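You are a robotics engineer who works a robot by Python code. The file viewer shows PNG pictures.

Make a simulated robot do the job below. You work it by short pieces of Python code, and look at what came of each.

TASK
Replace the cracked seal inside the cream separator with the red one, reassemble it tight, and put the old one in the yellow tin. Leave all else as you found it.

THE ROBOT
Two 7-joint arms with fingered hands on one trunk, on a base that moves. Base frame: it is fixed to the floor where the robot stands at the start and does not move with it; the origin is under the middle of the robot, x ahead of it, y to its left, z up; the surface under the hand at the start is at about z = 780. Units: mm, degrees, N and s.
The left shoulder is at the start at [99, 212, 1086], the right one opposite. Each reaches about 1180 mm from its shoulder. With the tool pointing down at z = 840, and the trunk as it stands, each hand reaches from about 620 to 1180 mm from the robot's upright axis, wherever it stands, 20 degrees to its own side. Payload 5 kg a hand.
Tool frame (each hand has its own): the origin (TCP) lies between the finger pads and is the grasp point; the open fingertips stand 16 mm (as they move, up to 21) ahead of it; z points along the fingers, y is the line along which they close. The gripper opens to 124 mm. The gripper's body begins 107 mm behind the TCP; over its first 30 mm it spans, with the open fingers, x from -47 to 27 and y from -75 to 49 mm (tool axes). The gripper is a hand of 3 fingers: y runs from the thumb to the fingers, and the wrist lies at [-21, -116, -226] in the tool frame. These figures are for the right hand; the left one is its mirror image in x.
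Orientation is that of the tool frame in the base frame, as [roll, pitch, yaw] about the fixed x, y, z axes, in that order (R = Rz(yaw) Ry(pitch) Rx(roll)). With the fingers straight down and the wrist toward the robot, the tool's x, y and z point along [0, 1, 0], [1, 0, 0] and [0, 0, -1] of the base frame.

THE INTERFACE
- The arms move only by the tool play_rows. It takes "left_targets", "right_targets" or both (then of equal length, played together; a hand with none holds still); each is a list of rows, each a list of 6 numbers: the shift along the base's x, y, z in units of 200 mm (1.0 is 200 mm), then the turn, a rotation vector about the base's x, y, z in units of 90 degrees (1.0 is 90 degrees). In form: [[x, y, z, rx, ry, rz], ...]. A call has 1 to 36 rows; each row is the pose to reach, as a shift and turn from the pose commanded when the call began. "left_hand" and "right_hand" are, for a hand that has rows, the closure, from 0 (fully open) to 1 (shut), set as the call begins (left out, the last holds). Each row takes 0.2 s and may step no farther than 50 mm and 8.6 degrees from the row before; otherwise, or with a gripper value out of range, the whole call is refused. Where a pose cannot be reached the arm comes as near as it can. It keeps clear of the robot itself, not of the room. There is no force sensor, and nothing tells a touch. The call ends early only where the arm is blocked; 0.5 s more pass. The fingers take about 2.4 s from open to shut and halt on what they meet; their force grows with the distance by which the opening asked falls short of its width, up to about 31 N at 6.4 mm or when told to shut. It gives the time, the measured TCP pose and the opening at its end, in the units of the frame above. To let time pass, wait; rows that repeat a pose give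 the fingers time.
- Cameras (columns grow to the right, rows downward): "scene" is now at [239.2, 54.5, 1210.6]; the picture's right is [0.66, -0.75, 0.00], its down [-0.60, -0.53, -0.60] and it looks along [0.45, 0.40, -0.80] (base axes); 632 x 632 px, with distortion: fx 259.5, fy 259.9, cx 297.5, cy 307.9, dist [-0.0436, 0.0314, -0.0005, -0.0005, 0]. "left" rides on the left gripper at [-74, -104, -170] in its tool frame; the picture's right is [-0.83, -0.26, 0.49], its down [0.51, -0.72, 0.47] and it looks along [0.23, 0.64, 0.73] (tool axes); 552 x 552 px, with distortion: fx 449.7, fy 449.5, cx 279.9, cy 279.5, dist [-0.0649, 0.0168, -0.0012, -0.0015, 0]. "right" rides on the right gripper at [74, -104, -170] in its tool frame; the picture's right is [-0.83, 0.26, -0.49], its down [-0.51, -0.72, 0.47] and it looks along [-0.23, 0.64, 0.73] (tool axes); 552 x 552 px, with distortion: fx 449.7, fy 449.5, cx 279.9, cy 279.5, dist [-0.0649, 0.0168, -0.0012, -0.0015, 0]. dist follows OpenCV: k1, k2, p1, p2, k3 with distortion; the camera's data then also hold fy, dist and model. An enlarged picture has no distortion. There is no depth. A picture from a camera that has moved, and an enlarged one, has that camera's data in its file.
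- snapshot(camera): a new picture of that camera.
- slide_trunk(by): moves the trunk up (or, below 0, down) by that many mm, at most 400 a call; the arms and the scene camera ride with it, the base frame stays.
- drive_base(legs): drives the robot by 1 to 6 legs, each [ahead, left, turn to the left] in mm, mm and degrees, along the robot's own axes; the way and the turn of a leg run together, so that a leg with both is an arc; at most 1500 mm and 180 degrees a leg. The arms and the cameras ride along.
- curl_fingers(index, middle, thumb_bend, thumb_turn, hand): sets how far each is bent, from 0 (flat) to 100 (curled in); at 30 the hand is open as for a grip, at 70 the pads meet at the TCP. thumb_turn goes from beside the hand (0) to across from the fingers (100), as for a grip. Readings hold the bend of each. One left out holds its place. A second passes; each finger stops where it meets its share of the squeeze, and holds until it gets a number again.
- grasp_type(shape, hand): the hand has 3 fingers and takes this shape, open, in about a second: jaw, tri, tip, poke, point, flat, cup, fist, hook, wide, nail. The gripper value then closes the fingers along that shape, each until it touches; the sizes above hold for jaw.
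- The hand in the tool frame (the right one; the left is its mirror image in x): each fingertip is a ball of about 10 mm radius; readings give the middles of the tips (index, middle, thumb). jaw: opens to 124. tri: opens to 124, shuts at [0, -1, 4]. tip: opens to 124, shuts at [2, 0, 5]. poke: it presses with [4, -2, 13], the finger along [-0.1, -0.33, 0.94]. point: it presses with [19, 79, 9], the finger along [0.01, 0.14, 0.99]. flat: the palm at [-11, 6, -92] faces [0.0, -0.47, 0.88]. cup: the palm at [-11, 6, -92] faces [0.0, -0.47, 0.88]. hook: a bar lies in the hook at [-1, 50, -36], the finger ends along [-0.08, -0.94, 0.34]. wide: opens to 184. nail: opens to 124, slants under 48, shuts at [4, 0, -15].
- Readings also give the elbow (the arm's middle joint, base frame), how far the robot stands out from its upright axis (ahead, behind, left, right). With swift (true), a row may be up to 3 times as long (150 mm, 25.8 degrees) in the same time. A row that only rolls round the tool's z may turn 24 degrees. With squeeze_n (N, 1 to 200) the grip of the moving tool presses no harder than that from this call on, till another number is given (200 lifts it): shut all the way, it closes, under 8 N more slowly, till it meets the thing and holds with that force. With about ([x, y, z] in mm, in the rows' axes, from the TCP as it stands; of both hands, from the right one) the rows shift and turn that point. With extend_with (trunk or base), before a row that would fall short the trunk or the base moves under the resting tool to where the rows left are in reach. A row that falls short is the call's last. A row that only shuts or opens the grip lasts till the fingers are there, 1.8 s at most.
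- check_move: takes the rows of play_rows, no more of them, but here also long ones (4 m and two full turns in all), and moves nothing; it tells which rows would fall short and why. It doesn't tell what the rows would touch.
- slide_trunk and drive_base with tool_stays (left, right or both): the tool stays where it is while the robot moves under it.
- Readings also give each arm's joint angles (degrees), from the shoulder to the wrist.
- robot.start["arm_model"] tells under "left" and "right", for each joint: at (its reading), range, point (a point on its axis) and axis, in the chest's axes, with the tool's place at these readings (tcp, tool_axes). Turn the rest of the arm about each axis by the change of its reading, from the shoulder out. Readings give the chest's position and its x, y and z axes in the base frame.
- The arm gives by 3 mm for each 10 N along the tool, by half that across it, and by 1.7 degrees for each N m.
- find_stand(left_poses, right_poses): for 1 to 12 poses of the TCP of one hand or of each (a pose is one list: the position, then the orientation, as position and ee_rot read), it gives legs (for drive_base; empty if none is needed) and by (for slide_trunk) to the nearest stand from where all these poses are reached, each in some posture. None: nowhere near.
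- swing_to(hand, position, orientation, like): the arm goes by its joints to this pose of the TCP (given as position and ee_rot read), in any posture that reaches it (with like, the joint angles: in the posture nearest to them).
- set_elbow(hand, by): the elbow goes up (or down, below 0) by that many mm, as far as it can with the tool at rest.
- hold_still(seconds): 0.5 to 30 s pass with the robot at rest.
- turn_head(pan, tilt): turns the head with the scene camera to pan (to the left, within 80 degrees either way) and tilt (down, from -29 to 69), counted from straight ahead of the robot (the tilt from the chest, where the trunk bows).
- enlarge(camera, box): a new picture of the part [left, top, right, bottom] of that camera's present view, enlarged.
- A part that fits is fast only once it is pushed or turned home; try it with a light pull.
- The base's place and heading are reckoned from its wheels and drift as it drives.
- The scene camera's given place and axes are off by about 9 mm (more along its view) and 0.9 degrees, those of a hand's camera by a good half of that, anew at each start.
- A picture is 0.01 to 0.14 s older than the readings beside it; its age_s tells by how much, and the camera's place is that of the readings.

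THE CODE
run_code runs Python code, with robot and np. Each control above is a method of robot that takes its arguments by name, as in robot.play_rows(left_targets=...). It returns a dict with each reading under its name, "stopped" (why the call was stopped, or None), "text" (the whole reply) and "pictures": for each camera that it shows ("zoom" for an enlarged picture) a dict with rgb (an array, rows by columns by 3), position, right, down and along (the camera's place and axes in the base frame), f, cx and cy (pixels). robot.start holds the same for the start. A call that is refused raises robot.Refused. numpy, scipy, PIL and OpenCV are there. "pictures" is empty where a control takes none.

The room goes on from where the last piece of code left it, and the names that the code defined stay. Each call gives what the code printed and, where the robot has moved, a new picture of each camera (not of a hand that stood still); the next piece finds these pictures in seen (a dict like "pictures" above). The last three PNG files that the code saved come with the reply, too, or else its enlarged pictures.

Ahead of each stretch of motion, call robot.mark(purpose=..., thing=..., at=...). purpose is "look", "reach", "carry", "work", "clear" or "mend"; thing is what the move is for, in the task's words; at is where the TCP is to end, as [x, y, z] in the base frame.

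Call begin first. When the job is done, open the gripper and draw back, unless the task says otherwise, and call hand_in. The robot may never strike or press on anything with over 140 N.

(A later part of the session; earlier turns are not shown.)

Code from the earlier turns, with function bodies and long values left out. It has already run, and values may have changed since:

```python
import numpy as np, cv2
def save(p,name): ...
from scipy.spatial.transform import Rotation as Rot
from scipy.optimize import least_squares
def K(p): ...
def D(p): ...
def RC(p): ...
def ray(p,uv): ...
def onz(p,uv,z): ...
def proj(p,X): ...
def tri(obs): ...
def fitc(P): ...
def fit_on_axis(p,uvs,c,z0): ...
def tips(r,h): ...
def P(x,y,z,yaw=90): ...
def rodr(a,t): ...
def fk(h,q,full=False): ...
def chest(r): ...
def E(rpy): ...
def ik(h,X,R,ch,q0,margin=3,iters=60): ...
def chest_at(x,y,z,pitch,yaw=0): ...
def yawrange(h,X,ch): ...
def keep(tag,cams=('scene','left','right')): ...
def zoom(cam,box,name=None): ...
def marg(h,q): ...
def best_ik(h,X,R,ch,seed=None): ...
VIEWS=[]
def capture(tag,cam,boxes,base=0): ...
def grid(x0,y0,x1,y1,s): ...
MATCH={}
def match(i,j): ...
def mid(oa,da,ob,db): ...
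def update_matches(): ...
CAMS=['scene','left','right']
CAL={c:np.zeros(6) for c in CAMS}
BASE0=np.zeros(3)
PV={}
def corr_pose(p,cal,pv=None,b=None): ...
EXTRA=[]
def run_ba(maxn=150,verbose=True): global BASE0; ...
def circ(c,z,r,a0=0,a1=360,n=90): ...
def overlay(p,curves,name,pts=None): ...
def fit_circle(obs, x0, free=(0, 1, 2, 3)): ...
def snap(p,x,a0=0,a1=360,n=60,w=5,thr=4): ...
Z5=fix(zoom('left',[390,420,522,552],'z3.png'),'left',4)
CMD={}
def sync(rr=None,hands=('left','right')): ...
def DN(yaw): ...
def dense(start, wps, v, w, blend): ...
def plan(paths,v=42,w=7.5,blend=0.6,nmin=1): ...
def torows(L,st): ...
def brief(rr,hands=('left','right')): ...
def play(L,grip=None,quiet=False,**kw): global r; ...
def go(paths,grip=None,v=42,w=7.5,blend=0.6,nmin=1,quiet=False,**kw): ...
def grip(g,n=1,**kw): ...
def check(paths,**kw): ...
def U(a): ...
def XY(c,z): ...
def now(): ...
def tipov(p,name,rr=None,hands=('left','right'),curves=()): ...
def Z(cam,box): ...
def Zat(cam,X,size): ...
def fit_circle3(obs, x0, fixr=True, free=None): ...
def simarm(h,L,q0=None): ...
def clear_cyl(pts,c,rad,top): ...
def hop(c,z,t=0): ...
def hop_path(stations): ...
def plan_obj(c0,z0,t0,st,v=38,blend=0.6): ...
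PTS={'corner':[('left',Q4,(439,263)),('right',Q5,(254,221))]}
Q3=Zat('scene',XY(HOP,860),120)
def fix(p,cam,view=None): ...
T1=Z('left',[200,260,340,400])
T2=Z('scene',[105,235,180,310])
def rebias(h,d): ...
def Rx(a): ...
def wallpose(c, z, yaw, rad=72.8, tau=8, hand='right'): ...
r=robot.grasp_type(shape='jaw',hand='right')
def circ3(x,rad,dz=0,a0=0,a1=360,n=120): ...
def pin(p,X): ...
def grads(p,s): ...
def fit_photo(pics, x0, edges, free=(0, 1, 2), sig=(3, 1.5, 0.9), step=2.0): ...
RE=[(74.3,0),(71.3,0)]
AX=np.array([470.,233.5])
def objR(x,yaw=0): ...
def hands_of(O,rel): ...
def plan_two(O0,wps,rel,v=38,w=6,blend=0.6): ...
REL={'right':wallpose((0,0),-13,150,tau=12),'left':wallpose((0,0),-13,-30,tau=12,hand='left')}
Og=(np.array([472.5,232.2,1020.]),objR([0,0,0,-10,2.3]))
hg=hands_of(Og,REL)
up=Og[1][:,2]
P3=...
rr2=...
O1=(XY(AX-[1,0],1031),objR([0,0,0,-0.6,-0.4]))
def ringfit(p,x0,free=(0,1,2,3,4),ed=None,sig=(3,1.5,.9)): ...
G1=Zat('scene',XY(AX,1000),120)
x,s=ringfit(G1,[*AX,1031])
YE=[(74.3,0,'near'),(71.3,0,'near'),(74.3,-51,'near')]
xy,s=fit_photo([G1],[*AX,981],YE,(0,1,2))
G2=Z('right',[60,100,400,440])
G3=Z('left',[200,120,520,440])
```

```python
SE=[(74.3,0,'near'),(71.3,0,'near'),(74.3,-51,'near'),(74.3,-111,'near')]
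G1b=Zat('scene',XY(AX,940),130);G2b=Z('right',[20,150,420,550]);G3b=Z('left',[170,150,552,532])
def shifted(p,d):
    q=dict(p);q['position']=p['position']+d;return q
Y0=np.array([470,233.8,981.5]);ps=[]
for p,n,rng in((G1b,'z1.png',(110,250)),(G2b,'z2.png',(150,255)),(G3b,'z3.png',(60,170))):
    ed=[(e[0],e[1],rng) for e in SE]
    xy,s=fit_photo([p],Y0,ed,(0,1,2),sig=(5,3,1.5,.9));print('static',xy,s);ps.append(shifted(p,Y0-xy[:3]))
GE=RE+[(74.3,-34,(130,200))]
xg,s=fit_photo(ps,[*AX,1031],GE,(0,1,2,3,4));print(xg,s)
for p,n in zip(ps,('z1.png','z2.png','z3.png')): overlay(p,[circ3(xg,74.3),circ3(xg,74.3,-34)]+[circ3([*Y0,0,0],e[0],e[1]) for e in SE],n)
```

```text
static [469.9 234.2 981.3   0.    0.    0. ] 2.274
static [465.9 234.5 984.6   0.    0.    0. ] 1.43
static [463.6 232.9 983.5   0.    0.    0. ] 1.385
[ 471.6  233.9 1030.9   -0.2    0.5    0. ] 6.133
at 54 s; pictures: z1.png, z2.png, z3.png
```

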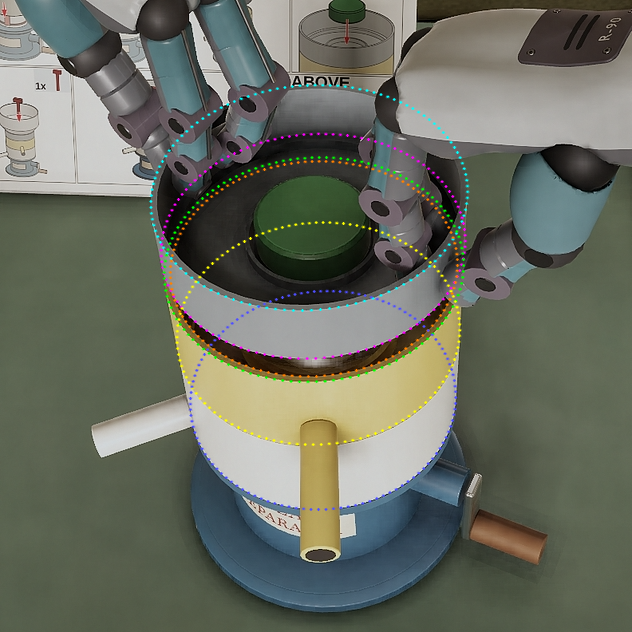

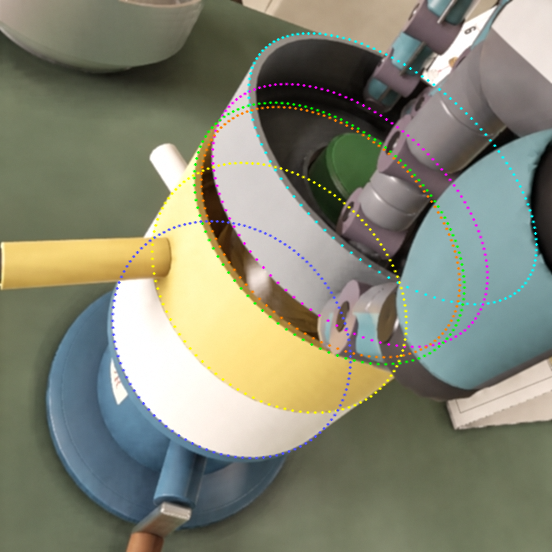

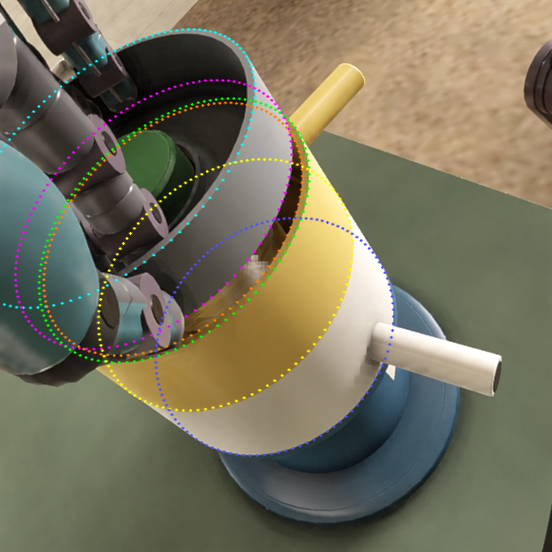

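```python
OBS3D=[]
def add3d(p,X,pid): OBS3D.append((p['cam'],p['raw'],RC(p).T@(np.array(X[:3],float)-p['position']),pid))
for p,q in zip((G1b,G2b,G3b),ps): add3d(p,Y0-(q['position']-p['position']),'ytop')
O2=(O1[0]+[-1.7,0.1,-3],O1[1]);O3=(O2[0]+[0,0,-14],O1[1])
play(plan_two(O1,[O2,O3],REL,v=5))
G1b=Zat('scene',XY(AX,960),130);G2b=Z('right',[20,150,420,550]);G3b=Z('left',[170,150,552,532])
save(G1b,'z1.png');save(G2b,'z2.png');save(G3b,'z3.png')
```

```text
right [ 429.5  172.6 1004.5] [166.9   0.3 150.1] err [ 0.4  1.2 -0.2] [ 0.4 -0.2  0.1] open 0.0 q [ 68  49 -54 128  63 -57   7] elb [ 164 -358 1088]
left [ 503.9  299.4 1007.1] [168.6  -0.6 -29.9] err [1.7 1.5 0.7] [-0.2 -0.2  0.1] open 0.2 q [ 82  40 -56  91 114 -90 -73] elb [ 256  692 1122]
at 56 s; pictures: scene, right, left, z1.png, z2.png, z3.png
```

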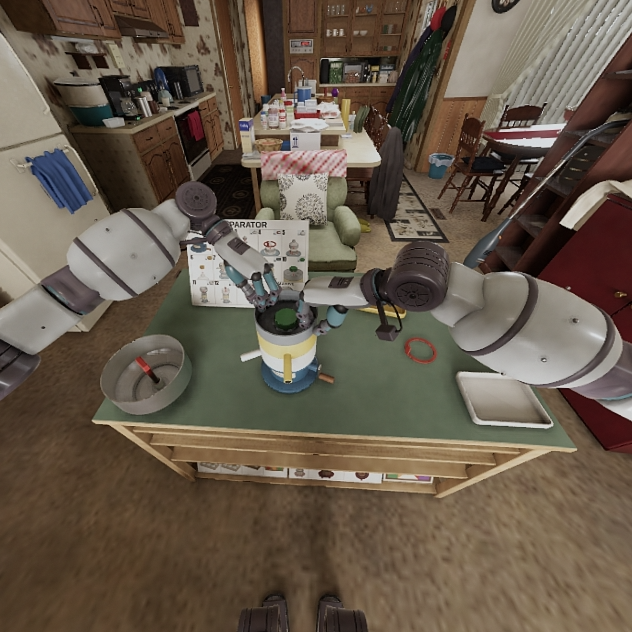

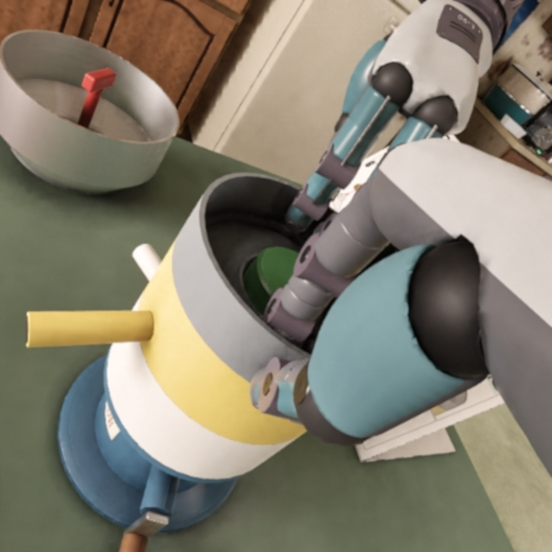

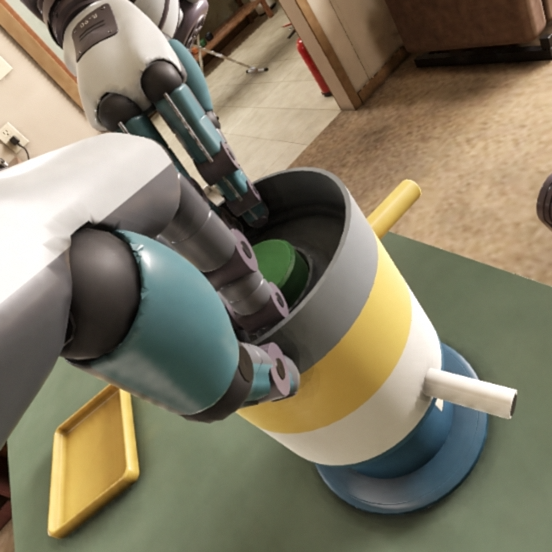

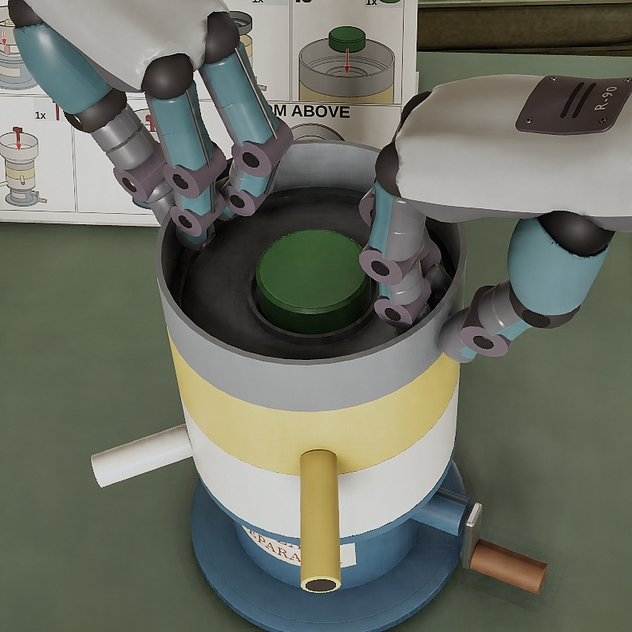

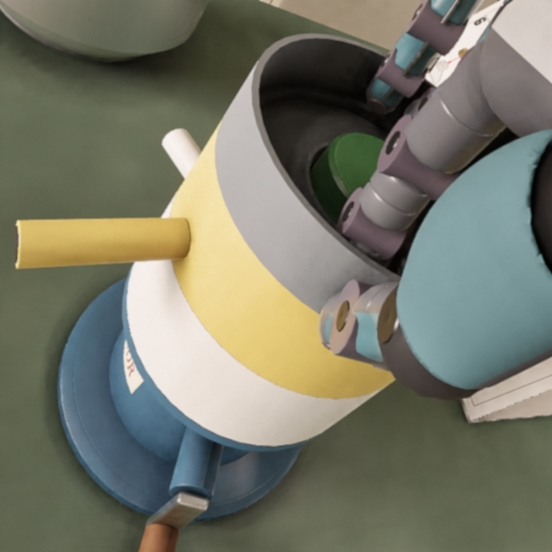

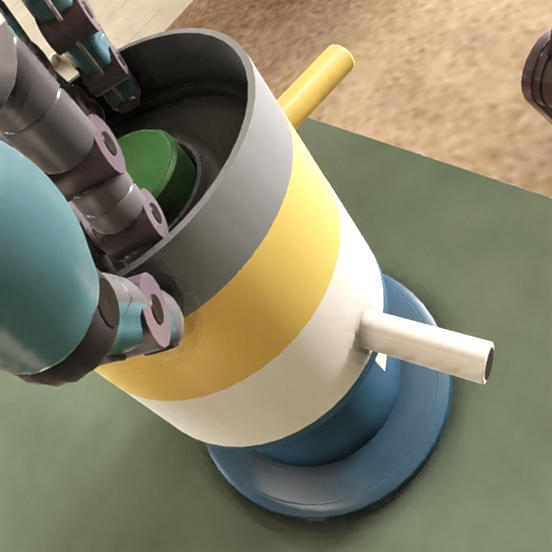

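```python
def sepfit(p,rng,x0,ed=None):
    ed=ed or [(74.3,34,(0,360)),(71.3,34,(0,360)),(74.3,0,rng),(74.3,-51,rng),(74.3,-111,rng)]
    return fit_photo([p],x0,ed,(0,1,2),sig=(4,2,1))
fits=[]
for p,rng,x0 in((G1b,(110,250),Y0),(G2b,(150,255),[466,234.5,984.6]),(G3b,(60,170),[463.6,233,983.5])):
    x,s=sepfit(p,rng,x0);print(x,s);fits.append(x)
    # single edges, height only
    print([fit_photo([p],x[:3]+[0,0,dz],[(74.3,0,rng)],(2,),sig=(1.5,.9))[0][2]-x[2] for dz in (0,-51,-111)],fit_photo([p],x[:3]+[0,0,34],RE,(2,),sig=(1.5,.9))[0][2]-x[2])
    add3d(p,x,'ytop')
for p,x,n in zip((G1b,G2b,G3b),fits,('z1.png','z2.png','z3.png')): overlay(p,[circ3(x,74.3,d) for d in(34,0,-51,-111)]+[circ3(x,84.3,-195)],n)
```

```text
[469.4 234.3 981.5   0.    0.    0. ] 3.3
[np.float64(-0.109375), np.float64(-52.653125000000045), np.float64(-110.64687500000002)] 34.020312500000045
[466.2 233.5 983.9   0.    0.    0. ] 2.484
[np.float64(-0.056249999999863576), np.float64(-52.24687499999993), np.float64(-110.72812499999986)] 34.01796875000002
[462.7 233.2 984.8   0.    0.    0. ] 2.478
[np.float64(-0.043750000000045475), np.float64(-52.081249999999955), np.float64(-110.43124999999998)] 34.015625000000114
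at 56 s; pictures: z1.png, z2.png, z3.png
```

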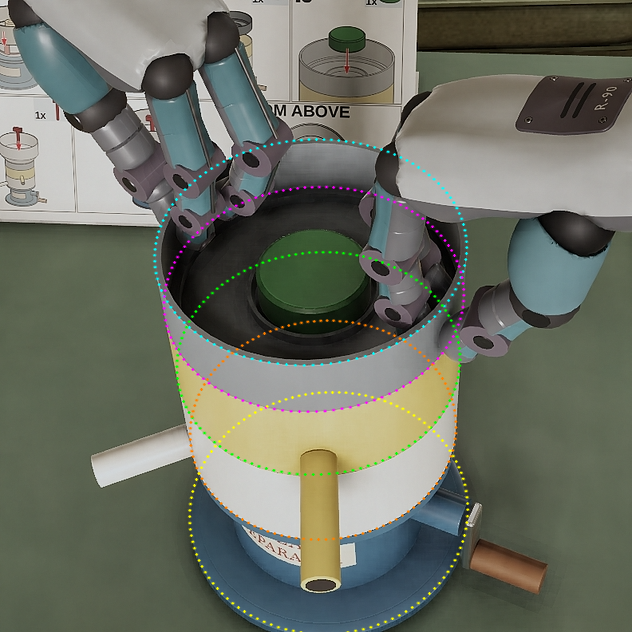

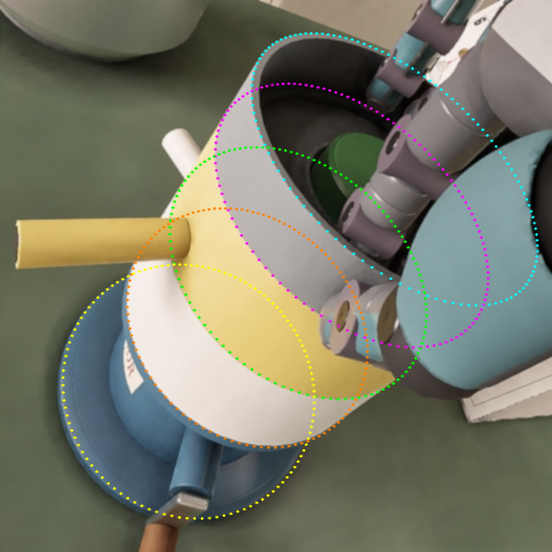

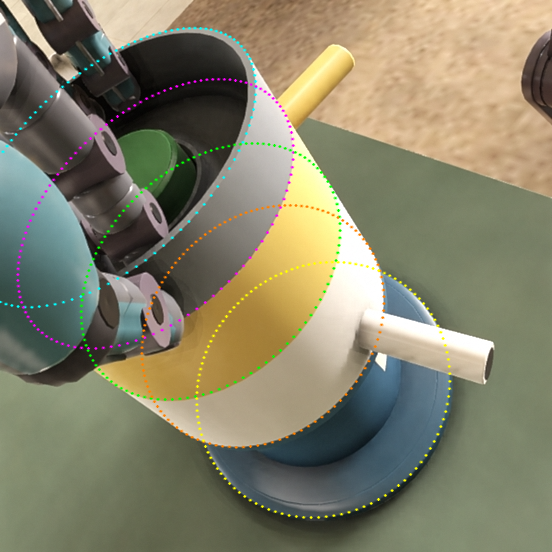

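```python
P3D={};SCALE=1.0
def run_ba(maxn=120,verbose=True):
    global BASE0,SCALE
    rng=np.random.default_rng(0);pairs=[]
    for (i,j),m in MATCH.items():
        if len(m)<15: continue
        m=m[rng.permutation(len(m))[:maxn]]
        a=np.c_[VIEWS[i]['N'][m[:,0]],np.ones(len(m))];b=np.c_[VIEWS[j]['N'][m[:,1]],np.ones(len(m))]
        pairs.append((i,j,a/np.linalg.norm(a,axis=1)[:,None],b/np.linalg.norm(b,axis=1)[:,None]))
    nv=len(VIEWS);ids=sorted({o[3] for o in OBS3D});ni=len(ids)
    def unpack(x): return {c:x[6*k:6*k+6] for k,c in enumerate(CAMS)},x[18:21],x[21:21+6*nv].reshape(nv,6),dict(zip(ids,x[21+6*nv:-1].reshape(ni,3))),x[-1]
    def o3(cal,pt,s): return [ (lambda o,R:o+R@Xc*(1+s/100)-pt[pid])(*corr_pose(p,cal[cam])) for cam,p,Xc,pid in OBS3D]
    def res(x):
        cal,b,pv,pt,s=unpack(x)
        Ps=[corr_pose(V['p'],cal[V['cam']],pv[k],b if V['base']==0 else None) for k,V in enumerate(VIEWS)]
        out=[]
        for i,j,a,bb in pairs:
            da=a@Ps[i][1].T;db=bb@Ps[j][1].T;t=Ps[j][0]-Ps[i][0];t/=np.linalg.norm(t)
            na=np.cross(t,da);nb=np.cross(t,db)
            e=(na*db).sum(1)/np.sqrt((na**2).sum(1)+(nb**2).sum(1))/0.0006
            out.append(np.sign(e)*np.sqrt(np.log1p(e*e)))
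        for cam,p,uv,X,sg in EXTRA:
            o,R=corr_pose(p,cal[cam]);d=R@(RC(p).T@ray(p,uv));out.append(np.cross(d,X-o)/sg)
        out+=[e/0.9 for e in o3(cal,pt,s)];out.append([s/1.0])
        out.append(cal['scene']/[5,5,7,.55,.55,.55]);out.append(cal['left']/[3,3,4,.3,.3,.3]);out.append(cal['right']/[3,3,4,.3,.3,.3])
        out.append(b/[6,6,.6]);out.append((pv/[.6,.6,.6,.1,.1,.1]).ravel())
        return np.concatenate(out)
    p0=[]
    for i in ids:
        cam,p,Xc,_=[o for o in OBS3D if o[3]==i][0];o,R=corr_pose(p,CAL[cam]);p0.append(o+R@Xc)
    x0=np.r_[np.concatenate([CAL[c] for c in CAMS]),BASE0,np.concatenate([PV.get(k,np.zeros(6)) for k in range(nv)]),np.concatenate(p0),0]
    s=least_squares(res,x0,x_scale='jac',max_nfev=60)
    cal,b,pv,pt,sc=unpack(s.x);CAL.update({c:cal[c].copy() for c in CAMS});BASE0=b.copy();P3D.update(pt);SCALE=1+sc/100
    for k in range(nv):PV[k]=pv[k].copy()
    sd=np.sqrt(np.diag(np.linalg.inv(s.jac.T@s.jac)))
    with np.printoptions(precision=2):
        for k,c in enumerate(CAMS):print(c,CAL[c],'+-',sd[6*k:6*k+6])
        print('base',b,'scale',SCALE,pt);print(np.abs(pv).max(0));print(np.array(o3(cal,pt,sc)))
rg=VIEWS[8]['r'];tl=tips(rg,'left')
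EXTRA[:]=[('left',T1['raw'],(268,162),tl[0],1.2),('left',T1['raw'],(130,248),tl[1],1.2),('scene',T2['raw'],(458,305),tl[0],1.5),('scene',T2['raw'],(232,434),tl[2],1.5)]
run_ba()
print('corner',tri([(fix(Q,c,v),uv) for Q,c,v,uv in[(PTS['corner'][0][1],'left',None,(439,263)),(PTS['corner'][1][1],'right',None,(254,221)),(Z5,'left',4,(268,391)),(Q3,'scene',10,(19,573))]]))
```

```text
scene [ 0.55  0.89  4.29 -0.52 -0.91  0.35] +- [0.73 0.92 1.12 0.08 0.08 0.08]
left [ 2.84  2.85 -5.79 -0.5  -0.04  0.04] +- [0.67 0.62 0.89 0.08 0.09 0.09]
right [ 0.81 -0.4  -1.91 -0.77  0.24  0.22] +- [0.62 0.64 0.86 0.08 0.07 0.09]
base [-0.99  1.91 -0.03] scale 0.9913765751992688 {'ytop': array([465.01, 233.89, 985.19])}
[0.29 1.   0.51 0.1  0.05 0.11]
[[ 0.57  0.14 -0.13]
 [-0.3   0.13  0.48]
 [ 0.26  0.04 -0.63]
 [ 0.05  0.2   0.06]
 [ 0.02 -0.84 -0.3 ]
 [-0.6   0.34  0.52]]
corner (array([305.5, 746.7, 777. ]), [array([-13.6, -15.8]), array([-45.2, -30.8]), array([-22.4,  -5.2]), array([24.6, -6.2])])
at 56 s; pictures: none, as the robot has not moved
```

```python
AX=np.array([465.,233.9]);RO=73.7;RI=70.7;ZY=985.2;ZT=778.
RE=[(RO,0),(RI,0)]
def vpose(h,th,gap,beta=30):
    s=1 if h=='right' else -1
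    idx=np.array([8.*s,34.1,5.]);thb=np.array([0.,-35.6,4.3])
    u=U(th);yaw=th if h=='left' else th-180
    R=DN(yaw)@E([0,beta*s,0])
    # turn about the vertical so that thumb and index are equally far from the axis
    d=R@(idx-thb);tg=DN(yaw)[:,1];ang=np.degrees(np.arctan2(np.cross(d,tg)[2],d[:2]@tg[:2]));R=E([0,0,ang])@R
    d=R@(idx-thb);a_=np.linalg.norm(d[:2])/2;m=u*(np.sqrt((RO+10)**2-a_**2)+gap)
    return (m-R@(idx+thb)/2,R)
def VREL(gap): return {'left':vpose('left',108,gap),'right':vpose('right',288,gap)}
for h,(p,R) in VREL(0).items():
    s=1 if h=='right' else -1
    T=np.array([[8*s,34.1,5],[-15*s,34.2,5],[0,-35.6,4.3],[-21*s,-116,-226],[74*s,-104,-170]])@R.T+p;print(h,Rot.from_matrix(R).as_euler('xyz',degrees=True),T,np.linalg.norm(T[:,:2],axis=1))
STK=np.array([400.,-50.]);I3=np.eye(3)
Ow=(XY(AX,912),I3)
seq=[hands_of((XY(AX,1000),I3),VREL(45)),hands_of(Ow,VREL(14)),hands_of((XY(AX,1040),I3),VREL(-6)),hands_of((XY(STK,1030),I3),VREL(-6)),hands_of((XY(STK,815),I3),VREL(-6))]
upw={h:(CMD[h][0]+[0,0,48],CMD[h][1]) for h in CMD}
P4={'left':[upw['left']+(20,),(XY(AX,1075)+135*U(85),DN(30)@Rx(-8)@E([0,-10,0])),seq[0]['left'],seq[1]['left']+(28,)],
    'right':[upw['right']+(20,),(XY(AX,1065)+125*U(268),DN(130)@E([0,15,0])),seq[0]['right'],seq[1]['right']+(28,)]}
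L4=plan(P4);check(P4)
rr=robot.check_move(**{h+'_targets':torows([upw[h],P4[h][1][:2]]+[x[h] for x in seq],CMD[h]) for h in CMD});print(rr['text'])
Lc=plan_two(Ow,[(XY(AX,1040),I3),(XY(STK,1030),I3),(XY(STK,815),I3)],VREL(-6))
for h in CMD:
    s1=simarm(h,L4[h]+Lc[h]);print(h,max(e for q,e,p in s1),min(marg(h,q) for q,e,p in s1),s1[len(L4[h])-1][0],s1[-1][0],s1[-1][2][3],s1[-1][2][5])
```

```text
left [180.  30. 114.] [[   9.8   83.1    1.7]
 [   1.8  101.4   -9.8]
 [ -56.8   61.5   -1.7]
 [-184.4  150.7  187.2]
 [-128.7   54.8  186.3]] [ 83.7 101.4  83.7 238.1 139.9]
right [180. -30. 102.] [[  56.8  -61.5    1.7]
 [  61.1  -80.9   -9.8]
 [  -9.8  -83.1   -1.7]
 [ -60.7 -230.3  187.2]
 [ -71.9 -119.9  186.3]] [ 83.7 101.4  83.7 238.1 139.9]
27 rows: every row is in reach
left fingertips at the last pose, as now bent (base frame): [[449.0, 321.0, 913.0], [443.0, 341.0, 902.0], [430.0, 321.0, 910.0]]
right fingertips at the last pose, as now bent (base frame): [[502.0, 154.0, 913.0], [507.0, 135.0, 902.0], [484.0, 142.0, 911.0]]
every row is in reach
left fingertips at the last pose, as now bent (base frame): [[391.0, 18.0, 816.0], [384.0, 38.0, 805.0], [371.0, 18.0, 813.0]]
right fingertips at the last pose, as now bent (base frame): [[431.0, -111.0, 816.0], [436.0, -130.0, 805.0], [413.0, -122.0, 814.0]]
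left 0.2634126575476859 2.928147295209783 [ 55.9  57.5 -58.9 135.1  17.6 -72.  106.8] [ 62.9  19.6 -85.1 118.8  -2.2 -92.1 122.2] [215.9 535.3 952.4] [ 217.4   95.  1001.6]
right 0.452143476484647 15.23957698968141 [ 58.3  47.4 -50.4 117.5  50.5 -55.   54.6] [ 38.4  74.9 -45.  110.6  86.4 -26.7  16. ] [ -26.2 -470.1 1162.1] [ 337.7 -274.5 1001.7]
at 56 s; pictures: scene
```

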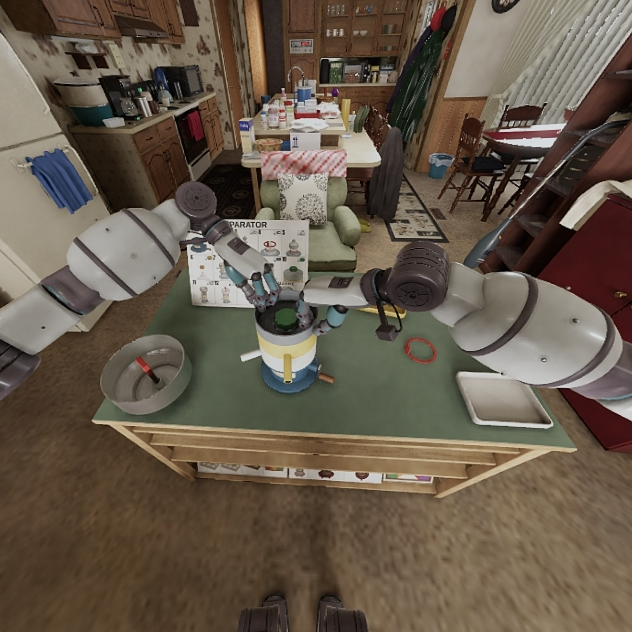

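```python
def handspheres(h,op=50):
    s=1 if h=='right' else -1;a_=op/2+10;k=max(0,(124-op)/124)
    S=[]
    for x in (8,-15):
        S+=[(x,a_,5,10),(x,a_+20*k,-14,13),(x,a_*.5+45,-43,14),(x,50,-70,13),(x,42,-92,14)]
    S+=[(0,-a_,4,10),(0,-a_+8-32*k,-14,14),(0,-a_*.4-40,-50,18),(0,-38,-90,24),(-5,0,-115,36),(-10,-50,-160,42),(74,-104,-170,30),(-21,-116,-226,55)]
    S=np.array(S,float);S[:,0]*=s;return S
def cyl_clear(h,L,cyls,op=50):
    S=handspheres(h,op);out=[]
    for X,R in L:
        Pp=S[:,:3]@R.T+X;best=1e9
        for c,rad,z0,z1 in cyls:
            dx=np.linalg.norm(Pp[:,:2]-c,axis=1)-rad;dz=np.maximum(Pp[:,2]-z1,z0-Pp[:,2])
            d=np.where((dx<0)&(dz<0),np.maximum(dx,dz),np.hypot(np.maximum(dx,0),np.maximum(dz,0)))-S[:,3];best=min(best,d.min())
        out.append(round(best))
    return out
cy=[(AX,RO,870,1019)]
cl={h:cyl_clear(h,L4[h],cy) for h in L4};print(cl)
if min(min(c[4:]) for c in cl.values())>=8:
    robot.mark(purpose='clear',thing='grey float chamber',at=list(map(float,upw['right'][0])))
    grip({'left':0.68,'right':0.68},squeeze_n=200,quiet=True)
    robot.mark(purpose='reach',thing='white spout ring with the rings on it',at=list(map(float,seq[1]['right'][0])))
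    play(L4,grip={'left':0.6,'right':0.6})
    print(r['left_fingertips'],r['right_fingertips'])
    for h in CMD: T=tips(r,h);print(h,T,np.linalg.norm(T[:,:2]-AX,axis=1))
    G1=Zat('scene',XY(AX,950),170);tipov(G1,'z1.png',curves=[circ(AX,ZY+33.7,RO),circ(AX,ZY-109.6,RO)])
```

```text
{'left': [-16, 0, 18, 28, 31, 33, 35, 38, 43, 47, 51, 50, 46, 41, 38, 34, 32, 31, 32, 34, 37, 40, 38, 31, 22, 15, 13], 'right': [-19, -10, 0, 11, 21, 26, 27, 27, 28, 32, 34, 36, 34, 30, 28, 28, 30, 34, 38, 40, 37, 32, 27, 23, 18, 14, 13]}
left [436.2 326.4 913.3] [-180.    29.9  113.9] err [ 0.7  1.3 -0.7] [ 0.1  0.  -0.1] open 49.2 q [ 55  57 -58 135  18 -72 106] elb [  83  794 1069]
right [494.4 143.7 913.8] [-179.9  -30.1  102. ] err [-0.4  0.9 -0.2] [0.1 0.1 0. ] open 48.0 q [ 58  48 -50 118  50 -55  55] elb [ 129 -346 1034]
[[-7.6, 34.6, 4.0], [14.8, 35.3, 5.4], [0.6, -36.2, 2.7]] [[8.3, 34.0, 4.8], [-14.8, 34.4, 4.6], [0.4, -34.7, 4.0]]
left [[471.3 332.6 913.6]
 [464.4 350.  901.2]
 [403.4 311.  910.7]] [ 98.9 116.1  98.6]
right [[525.6 160.2 913.8]
 [530.2 140.6 902.3]
 [460.  138.8 910.6]] [ 95.5 113.8  95.3]
at 63 s; pictures: scene, right, left, z1.png
```

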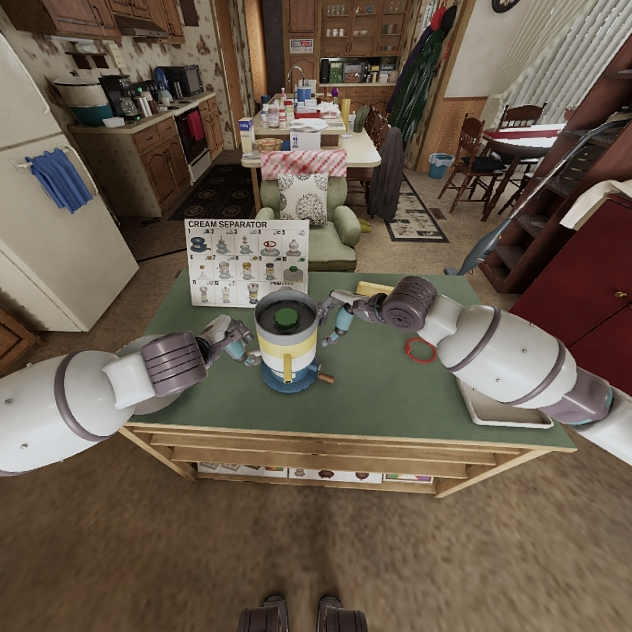

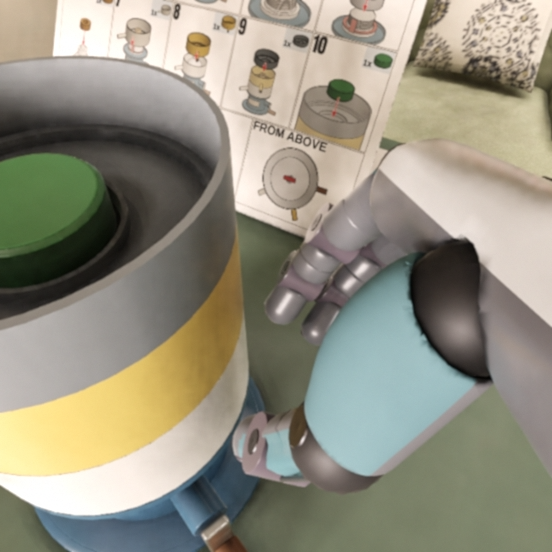

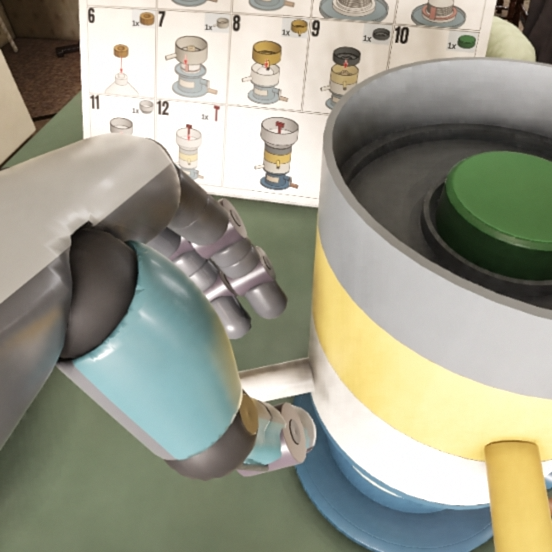

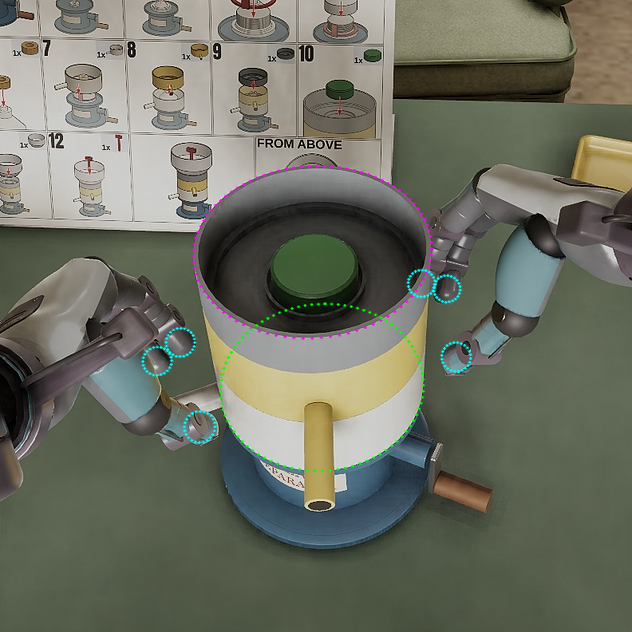

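```python
capture('v','left',grid(60,0,520,230,230),base=1)['r']=r
capture('v','right',grid(60,0,552,260,246),base=1)['r']=r
rebias('left',[0.3,1.3,-0.3]);rebias('right',[-0.4,1.3,-0.2])
VG=VREL(-6);hw=hands_of(Ow,VG)
robot.mark(purpose='reach',thing='white spout ring with the rings on it',at=list(map(float,hw['right'][0])))
go({h:[hw[h]] for h in hw},v=5)
print(r['left_fingertips'],r['right_fingertips'])
for h in CMD: T=tips(r,h);print(h,T,np.linalg.norm(T[:,:2]-AX,axis=1))
def stackfit(z0,c=None,name=None,free=(0,1,2,3,4)):
    c=AX if c is None else c
    p=Zat('scene',XY(c,z0-35),140)
    ed=[(RO,33.7),(RI,33.7),(RO,0,'near'),(RO,-51.9,'near'),(RO,-109.6,'near')]
    x,s=fit_photo([p],[*c,z0],ed,free,sig=(4,2,1));print('stack',x,s)
    if name: overlay(p,[circ3(x,RO,d) for d in(33.7,0,-51.9,-109.6)],name)
    return x
X_seat=stackfit(ZY)
SEATPIC={c:Z(c,[0,0,552,552]) for c in('left','right')};SEATREAD=r
robot.mark(purpose='carry',thing='white spout ring with the rings on it',at=list(map(float,hands_of((XY(STK,815),I3),VG)['right'][0])))
Ow1=(XY(AX,927),I3);play(plan_two(Ow,[Ow1],VG,v=6))
stackfit(ZY+14,name='z1.png')
```

```text
left [442.1 307.4 914.1] [-179.9   29.8  114.3] err [0.4 1.3 0.1] [0.1 0.2 0.3] open 49.8 q [ 57  54 -59 134  17 -75 106] elb [ 100  782 1056]
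right [490.8 156.8 913.7] [-180.   -29.9  101.6] err [ 2.2 -5.  -0.3] [-0.1 -0.  -0.4] open 50.5 q [ 58  46 -51 118  48 -56  56] elb [ 138 -338 1029]
[[-8.9, 35.2, 4.5], [14.8, 35.3, 5.4], [2.5, -35.6, 4.0]] [[8.3, 34.0, 4.8], [-14.8, 34.4, 4.6], [-0.5, -35.8, 2.9]]
left [[478.3 312.8 914.6]
 [470.1 331.2 902. ]
 [409.6 292.9 909.4]] [80.  97.4 81. ]
right [[522.2 173.  913.7]
 [526.6 153.4 902.3]
 [455.5 150.6 910.9]] [ 83.5 101.4  83.8]
stack [465.2 233.4 985.5   0.    0.    0. ] 3.71
left [442.4 307.6 930.1] [-180.    29.7  114.2] err [0.7 1.5 1.1] [0.3 0.1 0.2] open 48.7 q [ 58  54 -58 135  19 -76 106] elb [ 103  780 1064]
right [491.7 157.  927.5] [-180.   -29.8  101.6] err [ 3.1 -4.8 -1.5] [-0.2 -0.  -0.4] open 50.7 q [ 59  46 -50 119  49 -58  57] elb [ 138 -342 1034]
stack [465.4 232.3 998.8  -0.1  -0.3   0. ] 4.043
at 67 s; pictures: scene, right, left, z1.png
```

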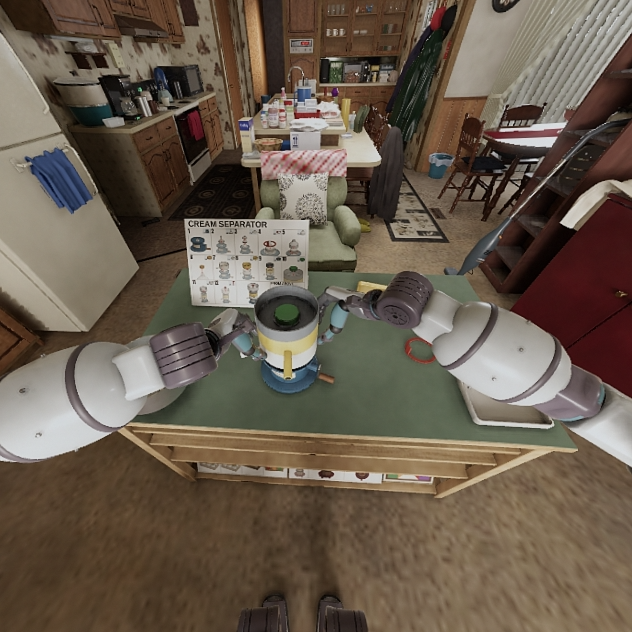

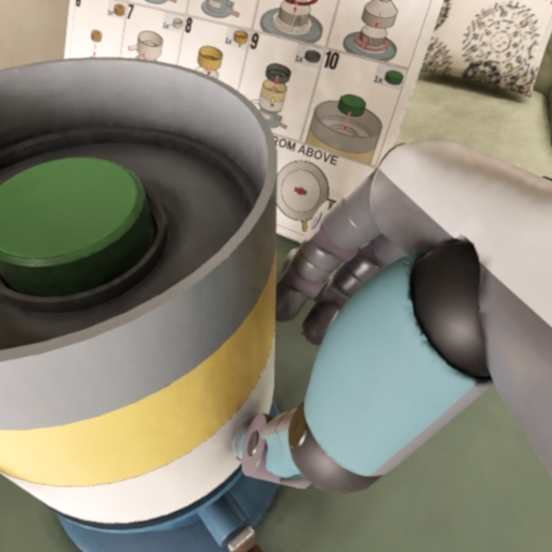

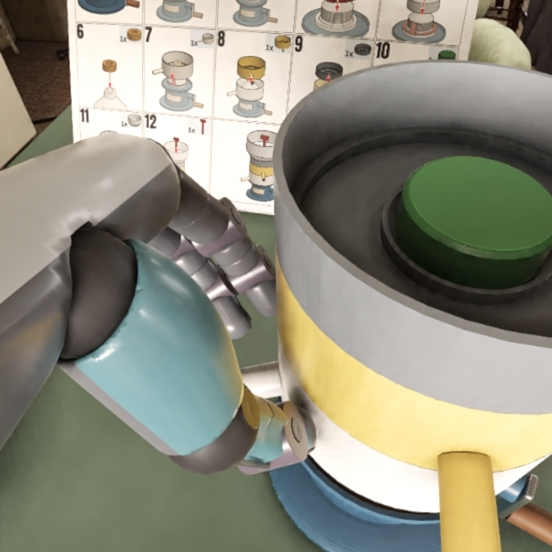

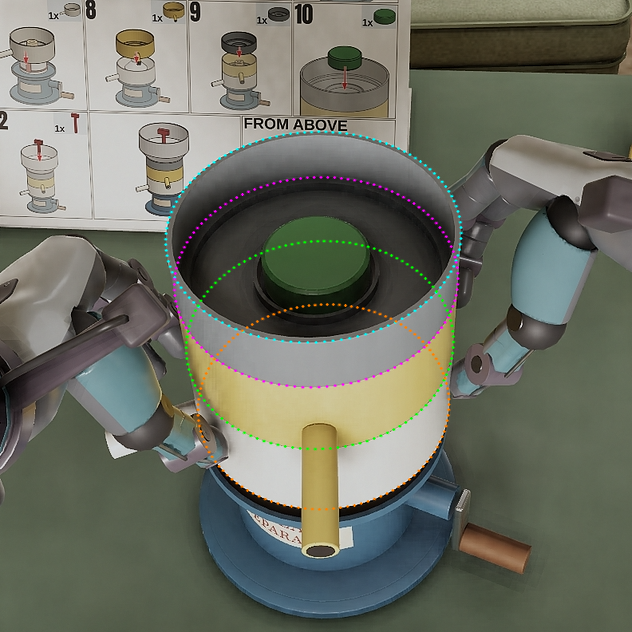

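```python
Ow2=(XY(AX+[0,1.2],1048),I3)
play(plan_two(Ow1,[(XY(AX+[0,1.2],935),I3,10),Ow2],VG,v=20))
X_up=stackfit(ZY+134,name='z1.png')
B1_=Zat('scene',XY(AX,920),90);save(B1_,'z2.png')
```

```text
left [ 442.4  310.2 1050.2] [-179.9   29.6  114.2] err [0.7 2.9 0.2] [0.3 0.2 0.2] open 50.0 q [ 68  54 -52 140  34 -87 104] elb [ 144  781 1108]
right [ 490.5  158.6 1049.2] [-180.   -29.8  101.5] err [ 1.9 -4.4 -0.8] [-0.2 -0.  -0.5] open 49.1 q [ 69  46 -46 123  57 -68  60] elb [ 179 -343 1079]
stack [ 465.7  235.2 1120.1    0.1    0.2    0. ] 3.719
at 69 s; pictures: scene, right, left, z1.png, z2.png
```

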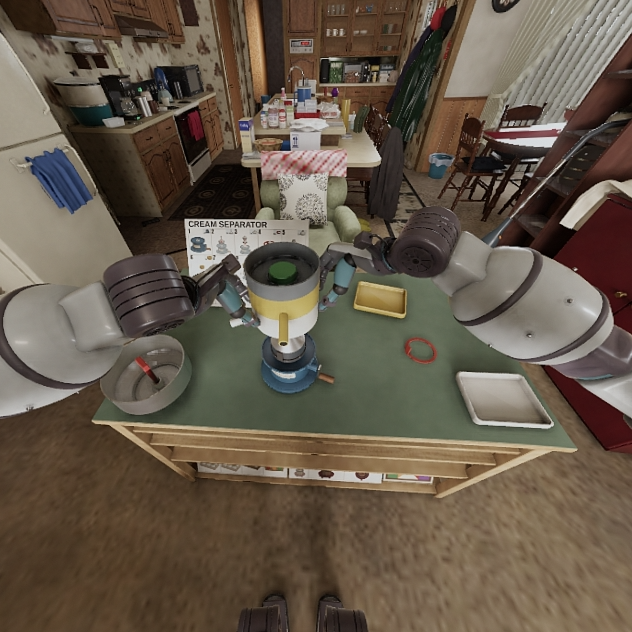

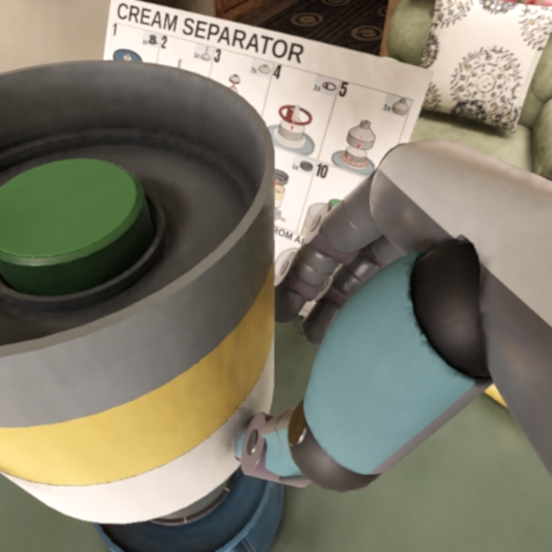

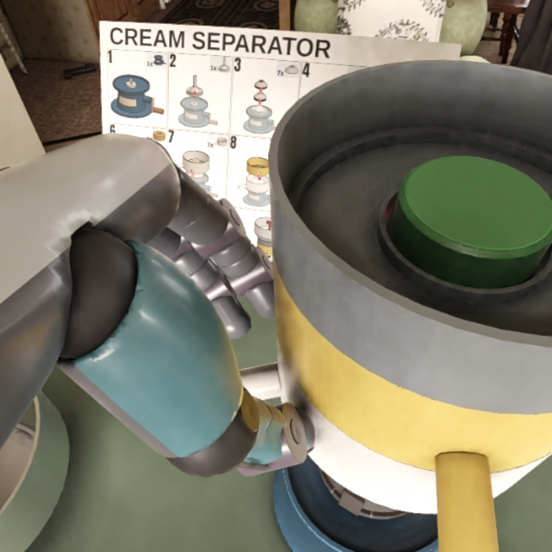

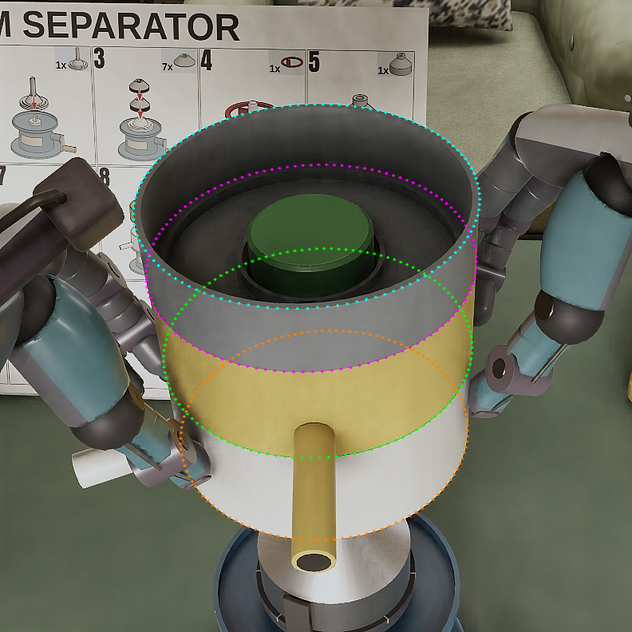

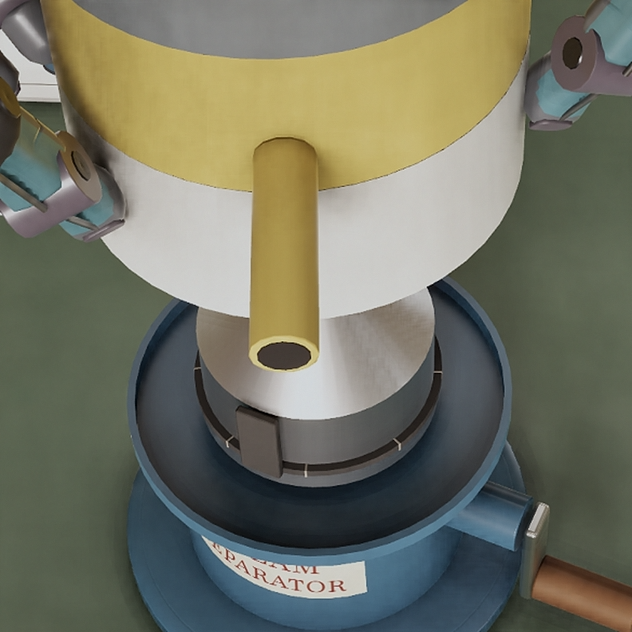

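```python
Ow3=(XY(STK,834),I3)
L=plan_two(Ow2,[(XY([425,40],1045),I3),(XY([402,-42],990),I3),(XY(STK,900),I3),Ow3+(20,)],VG,v=30,blend=0.8)
cy=[(AX,50,860,945),(AX,22,860,985),(AX,77,778,878)]
print(min(cyl_clear('left',L['left'],cy)))
rr=robot.check_move(**{h+'_targets':torows(L[h],CMD[h]) for h in L});print(len(L['left']),rr['text'][:40])
if 'every row is in reach' in rr['text']:
    play(L)
    X_low=stackfit(ZY+834-914,STK,name='z1.png')
    save(Z('left',[200,300,452,552]),'z2.png')
```

```text
42
19 every row is in reach
left fingertips at
left [376.3  24.1 835.3] [-179.9   29.6  114.2] err [-0.4  1.9 -0.7] [0.3 0.2 0.2] open 50.0 q [ 64  19 -84 120  -1 -94 121] elb [221 534 956]
right [ 425.1 -127.9  834.6] [-179.8  -29.8  101.5] err [ 1.5 -5.8 -1.4] [-0.2  0.1 -0.4] open 49.6 q [ 39  77 -44 112  87 -28  17] elb [ -31 -473 1176]
stack [399.8 -49.2 905.7   0.1   0.6   0. ] 3.705
at 73 s; pictures: scene, right, left, z1.png, z2.png
```

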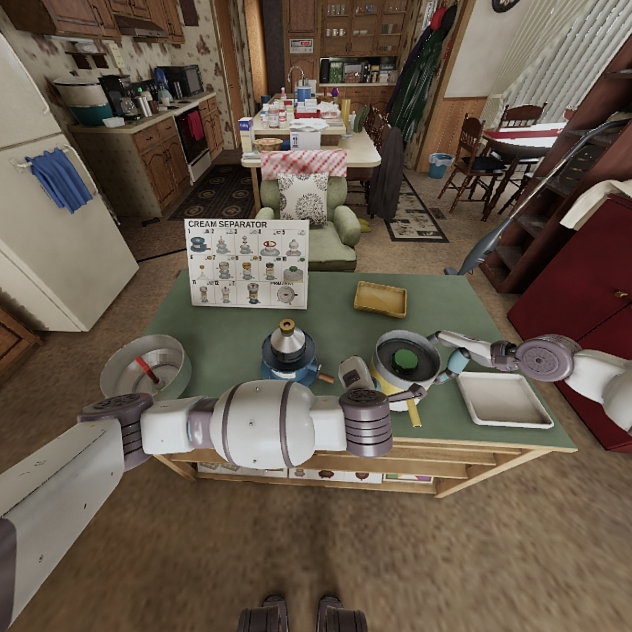

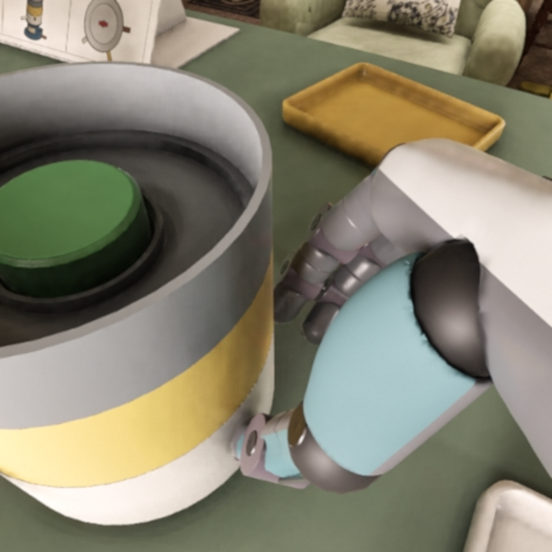

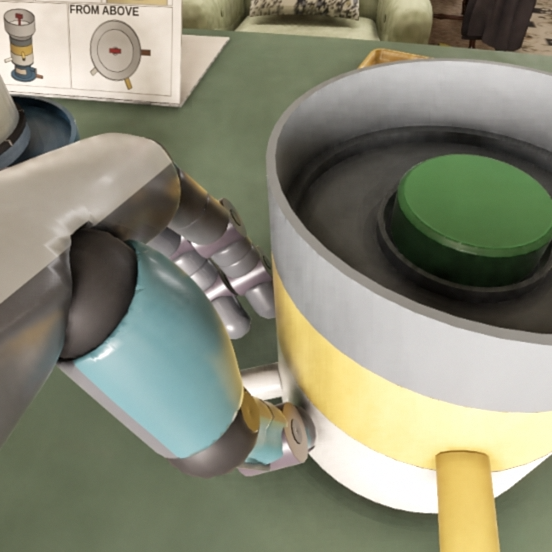

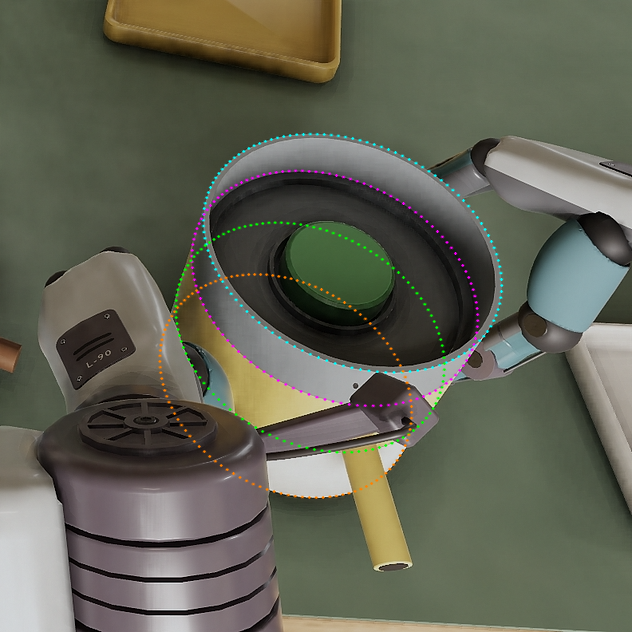

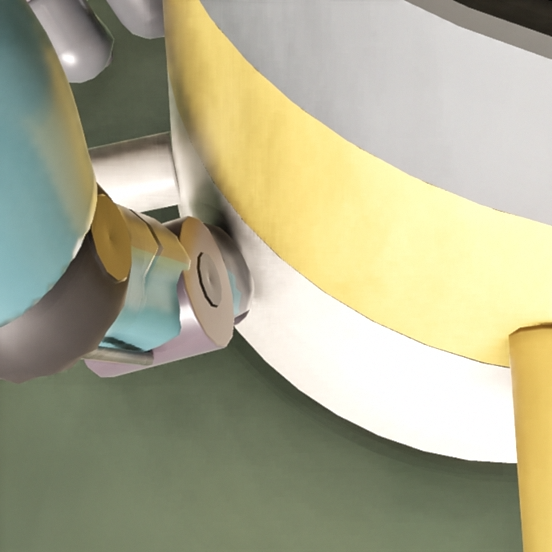

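```python
Ow4=(XY(STK,820),I3)
play(plan_two(Ow3,[Ow4],VG,v=5))
X_tab=stackfit(ZY+820-914,STK,name='z1.png')
```

```text
left [376.2  24.6 825.4] [-180.    29.9  113.9] err [-0.5  2.4  3.4] [ 0.1  0.  -0.1] open 48.8 q [ 63  20 -84 120  -2 -93 122] elb [218 535 950]
right [ 426.9 -127.   823.7] [179.9 -29.8 101.9] err [ 3.3 -4.9  1.7] [-0.2 -0.1 -0.2] open 51.2 q [ 38  76 -44 111  88 -27  15] elb [ -23 -469 1167]
stack [400.6 -50.  896.3   0.   -0.2   0. ] 3.707
at 75 s; pictures: scene, right, left, z1.png
```

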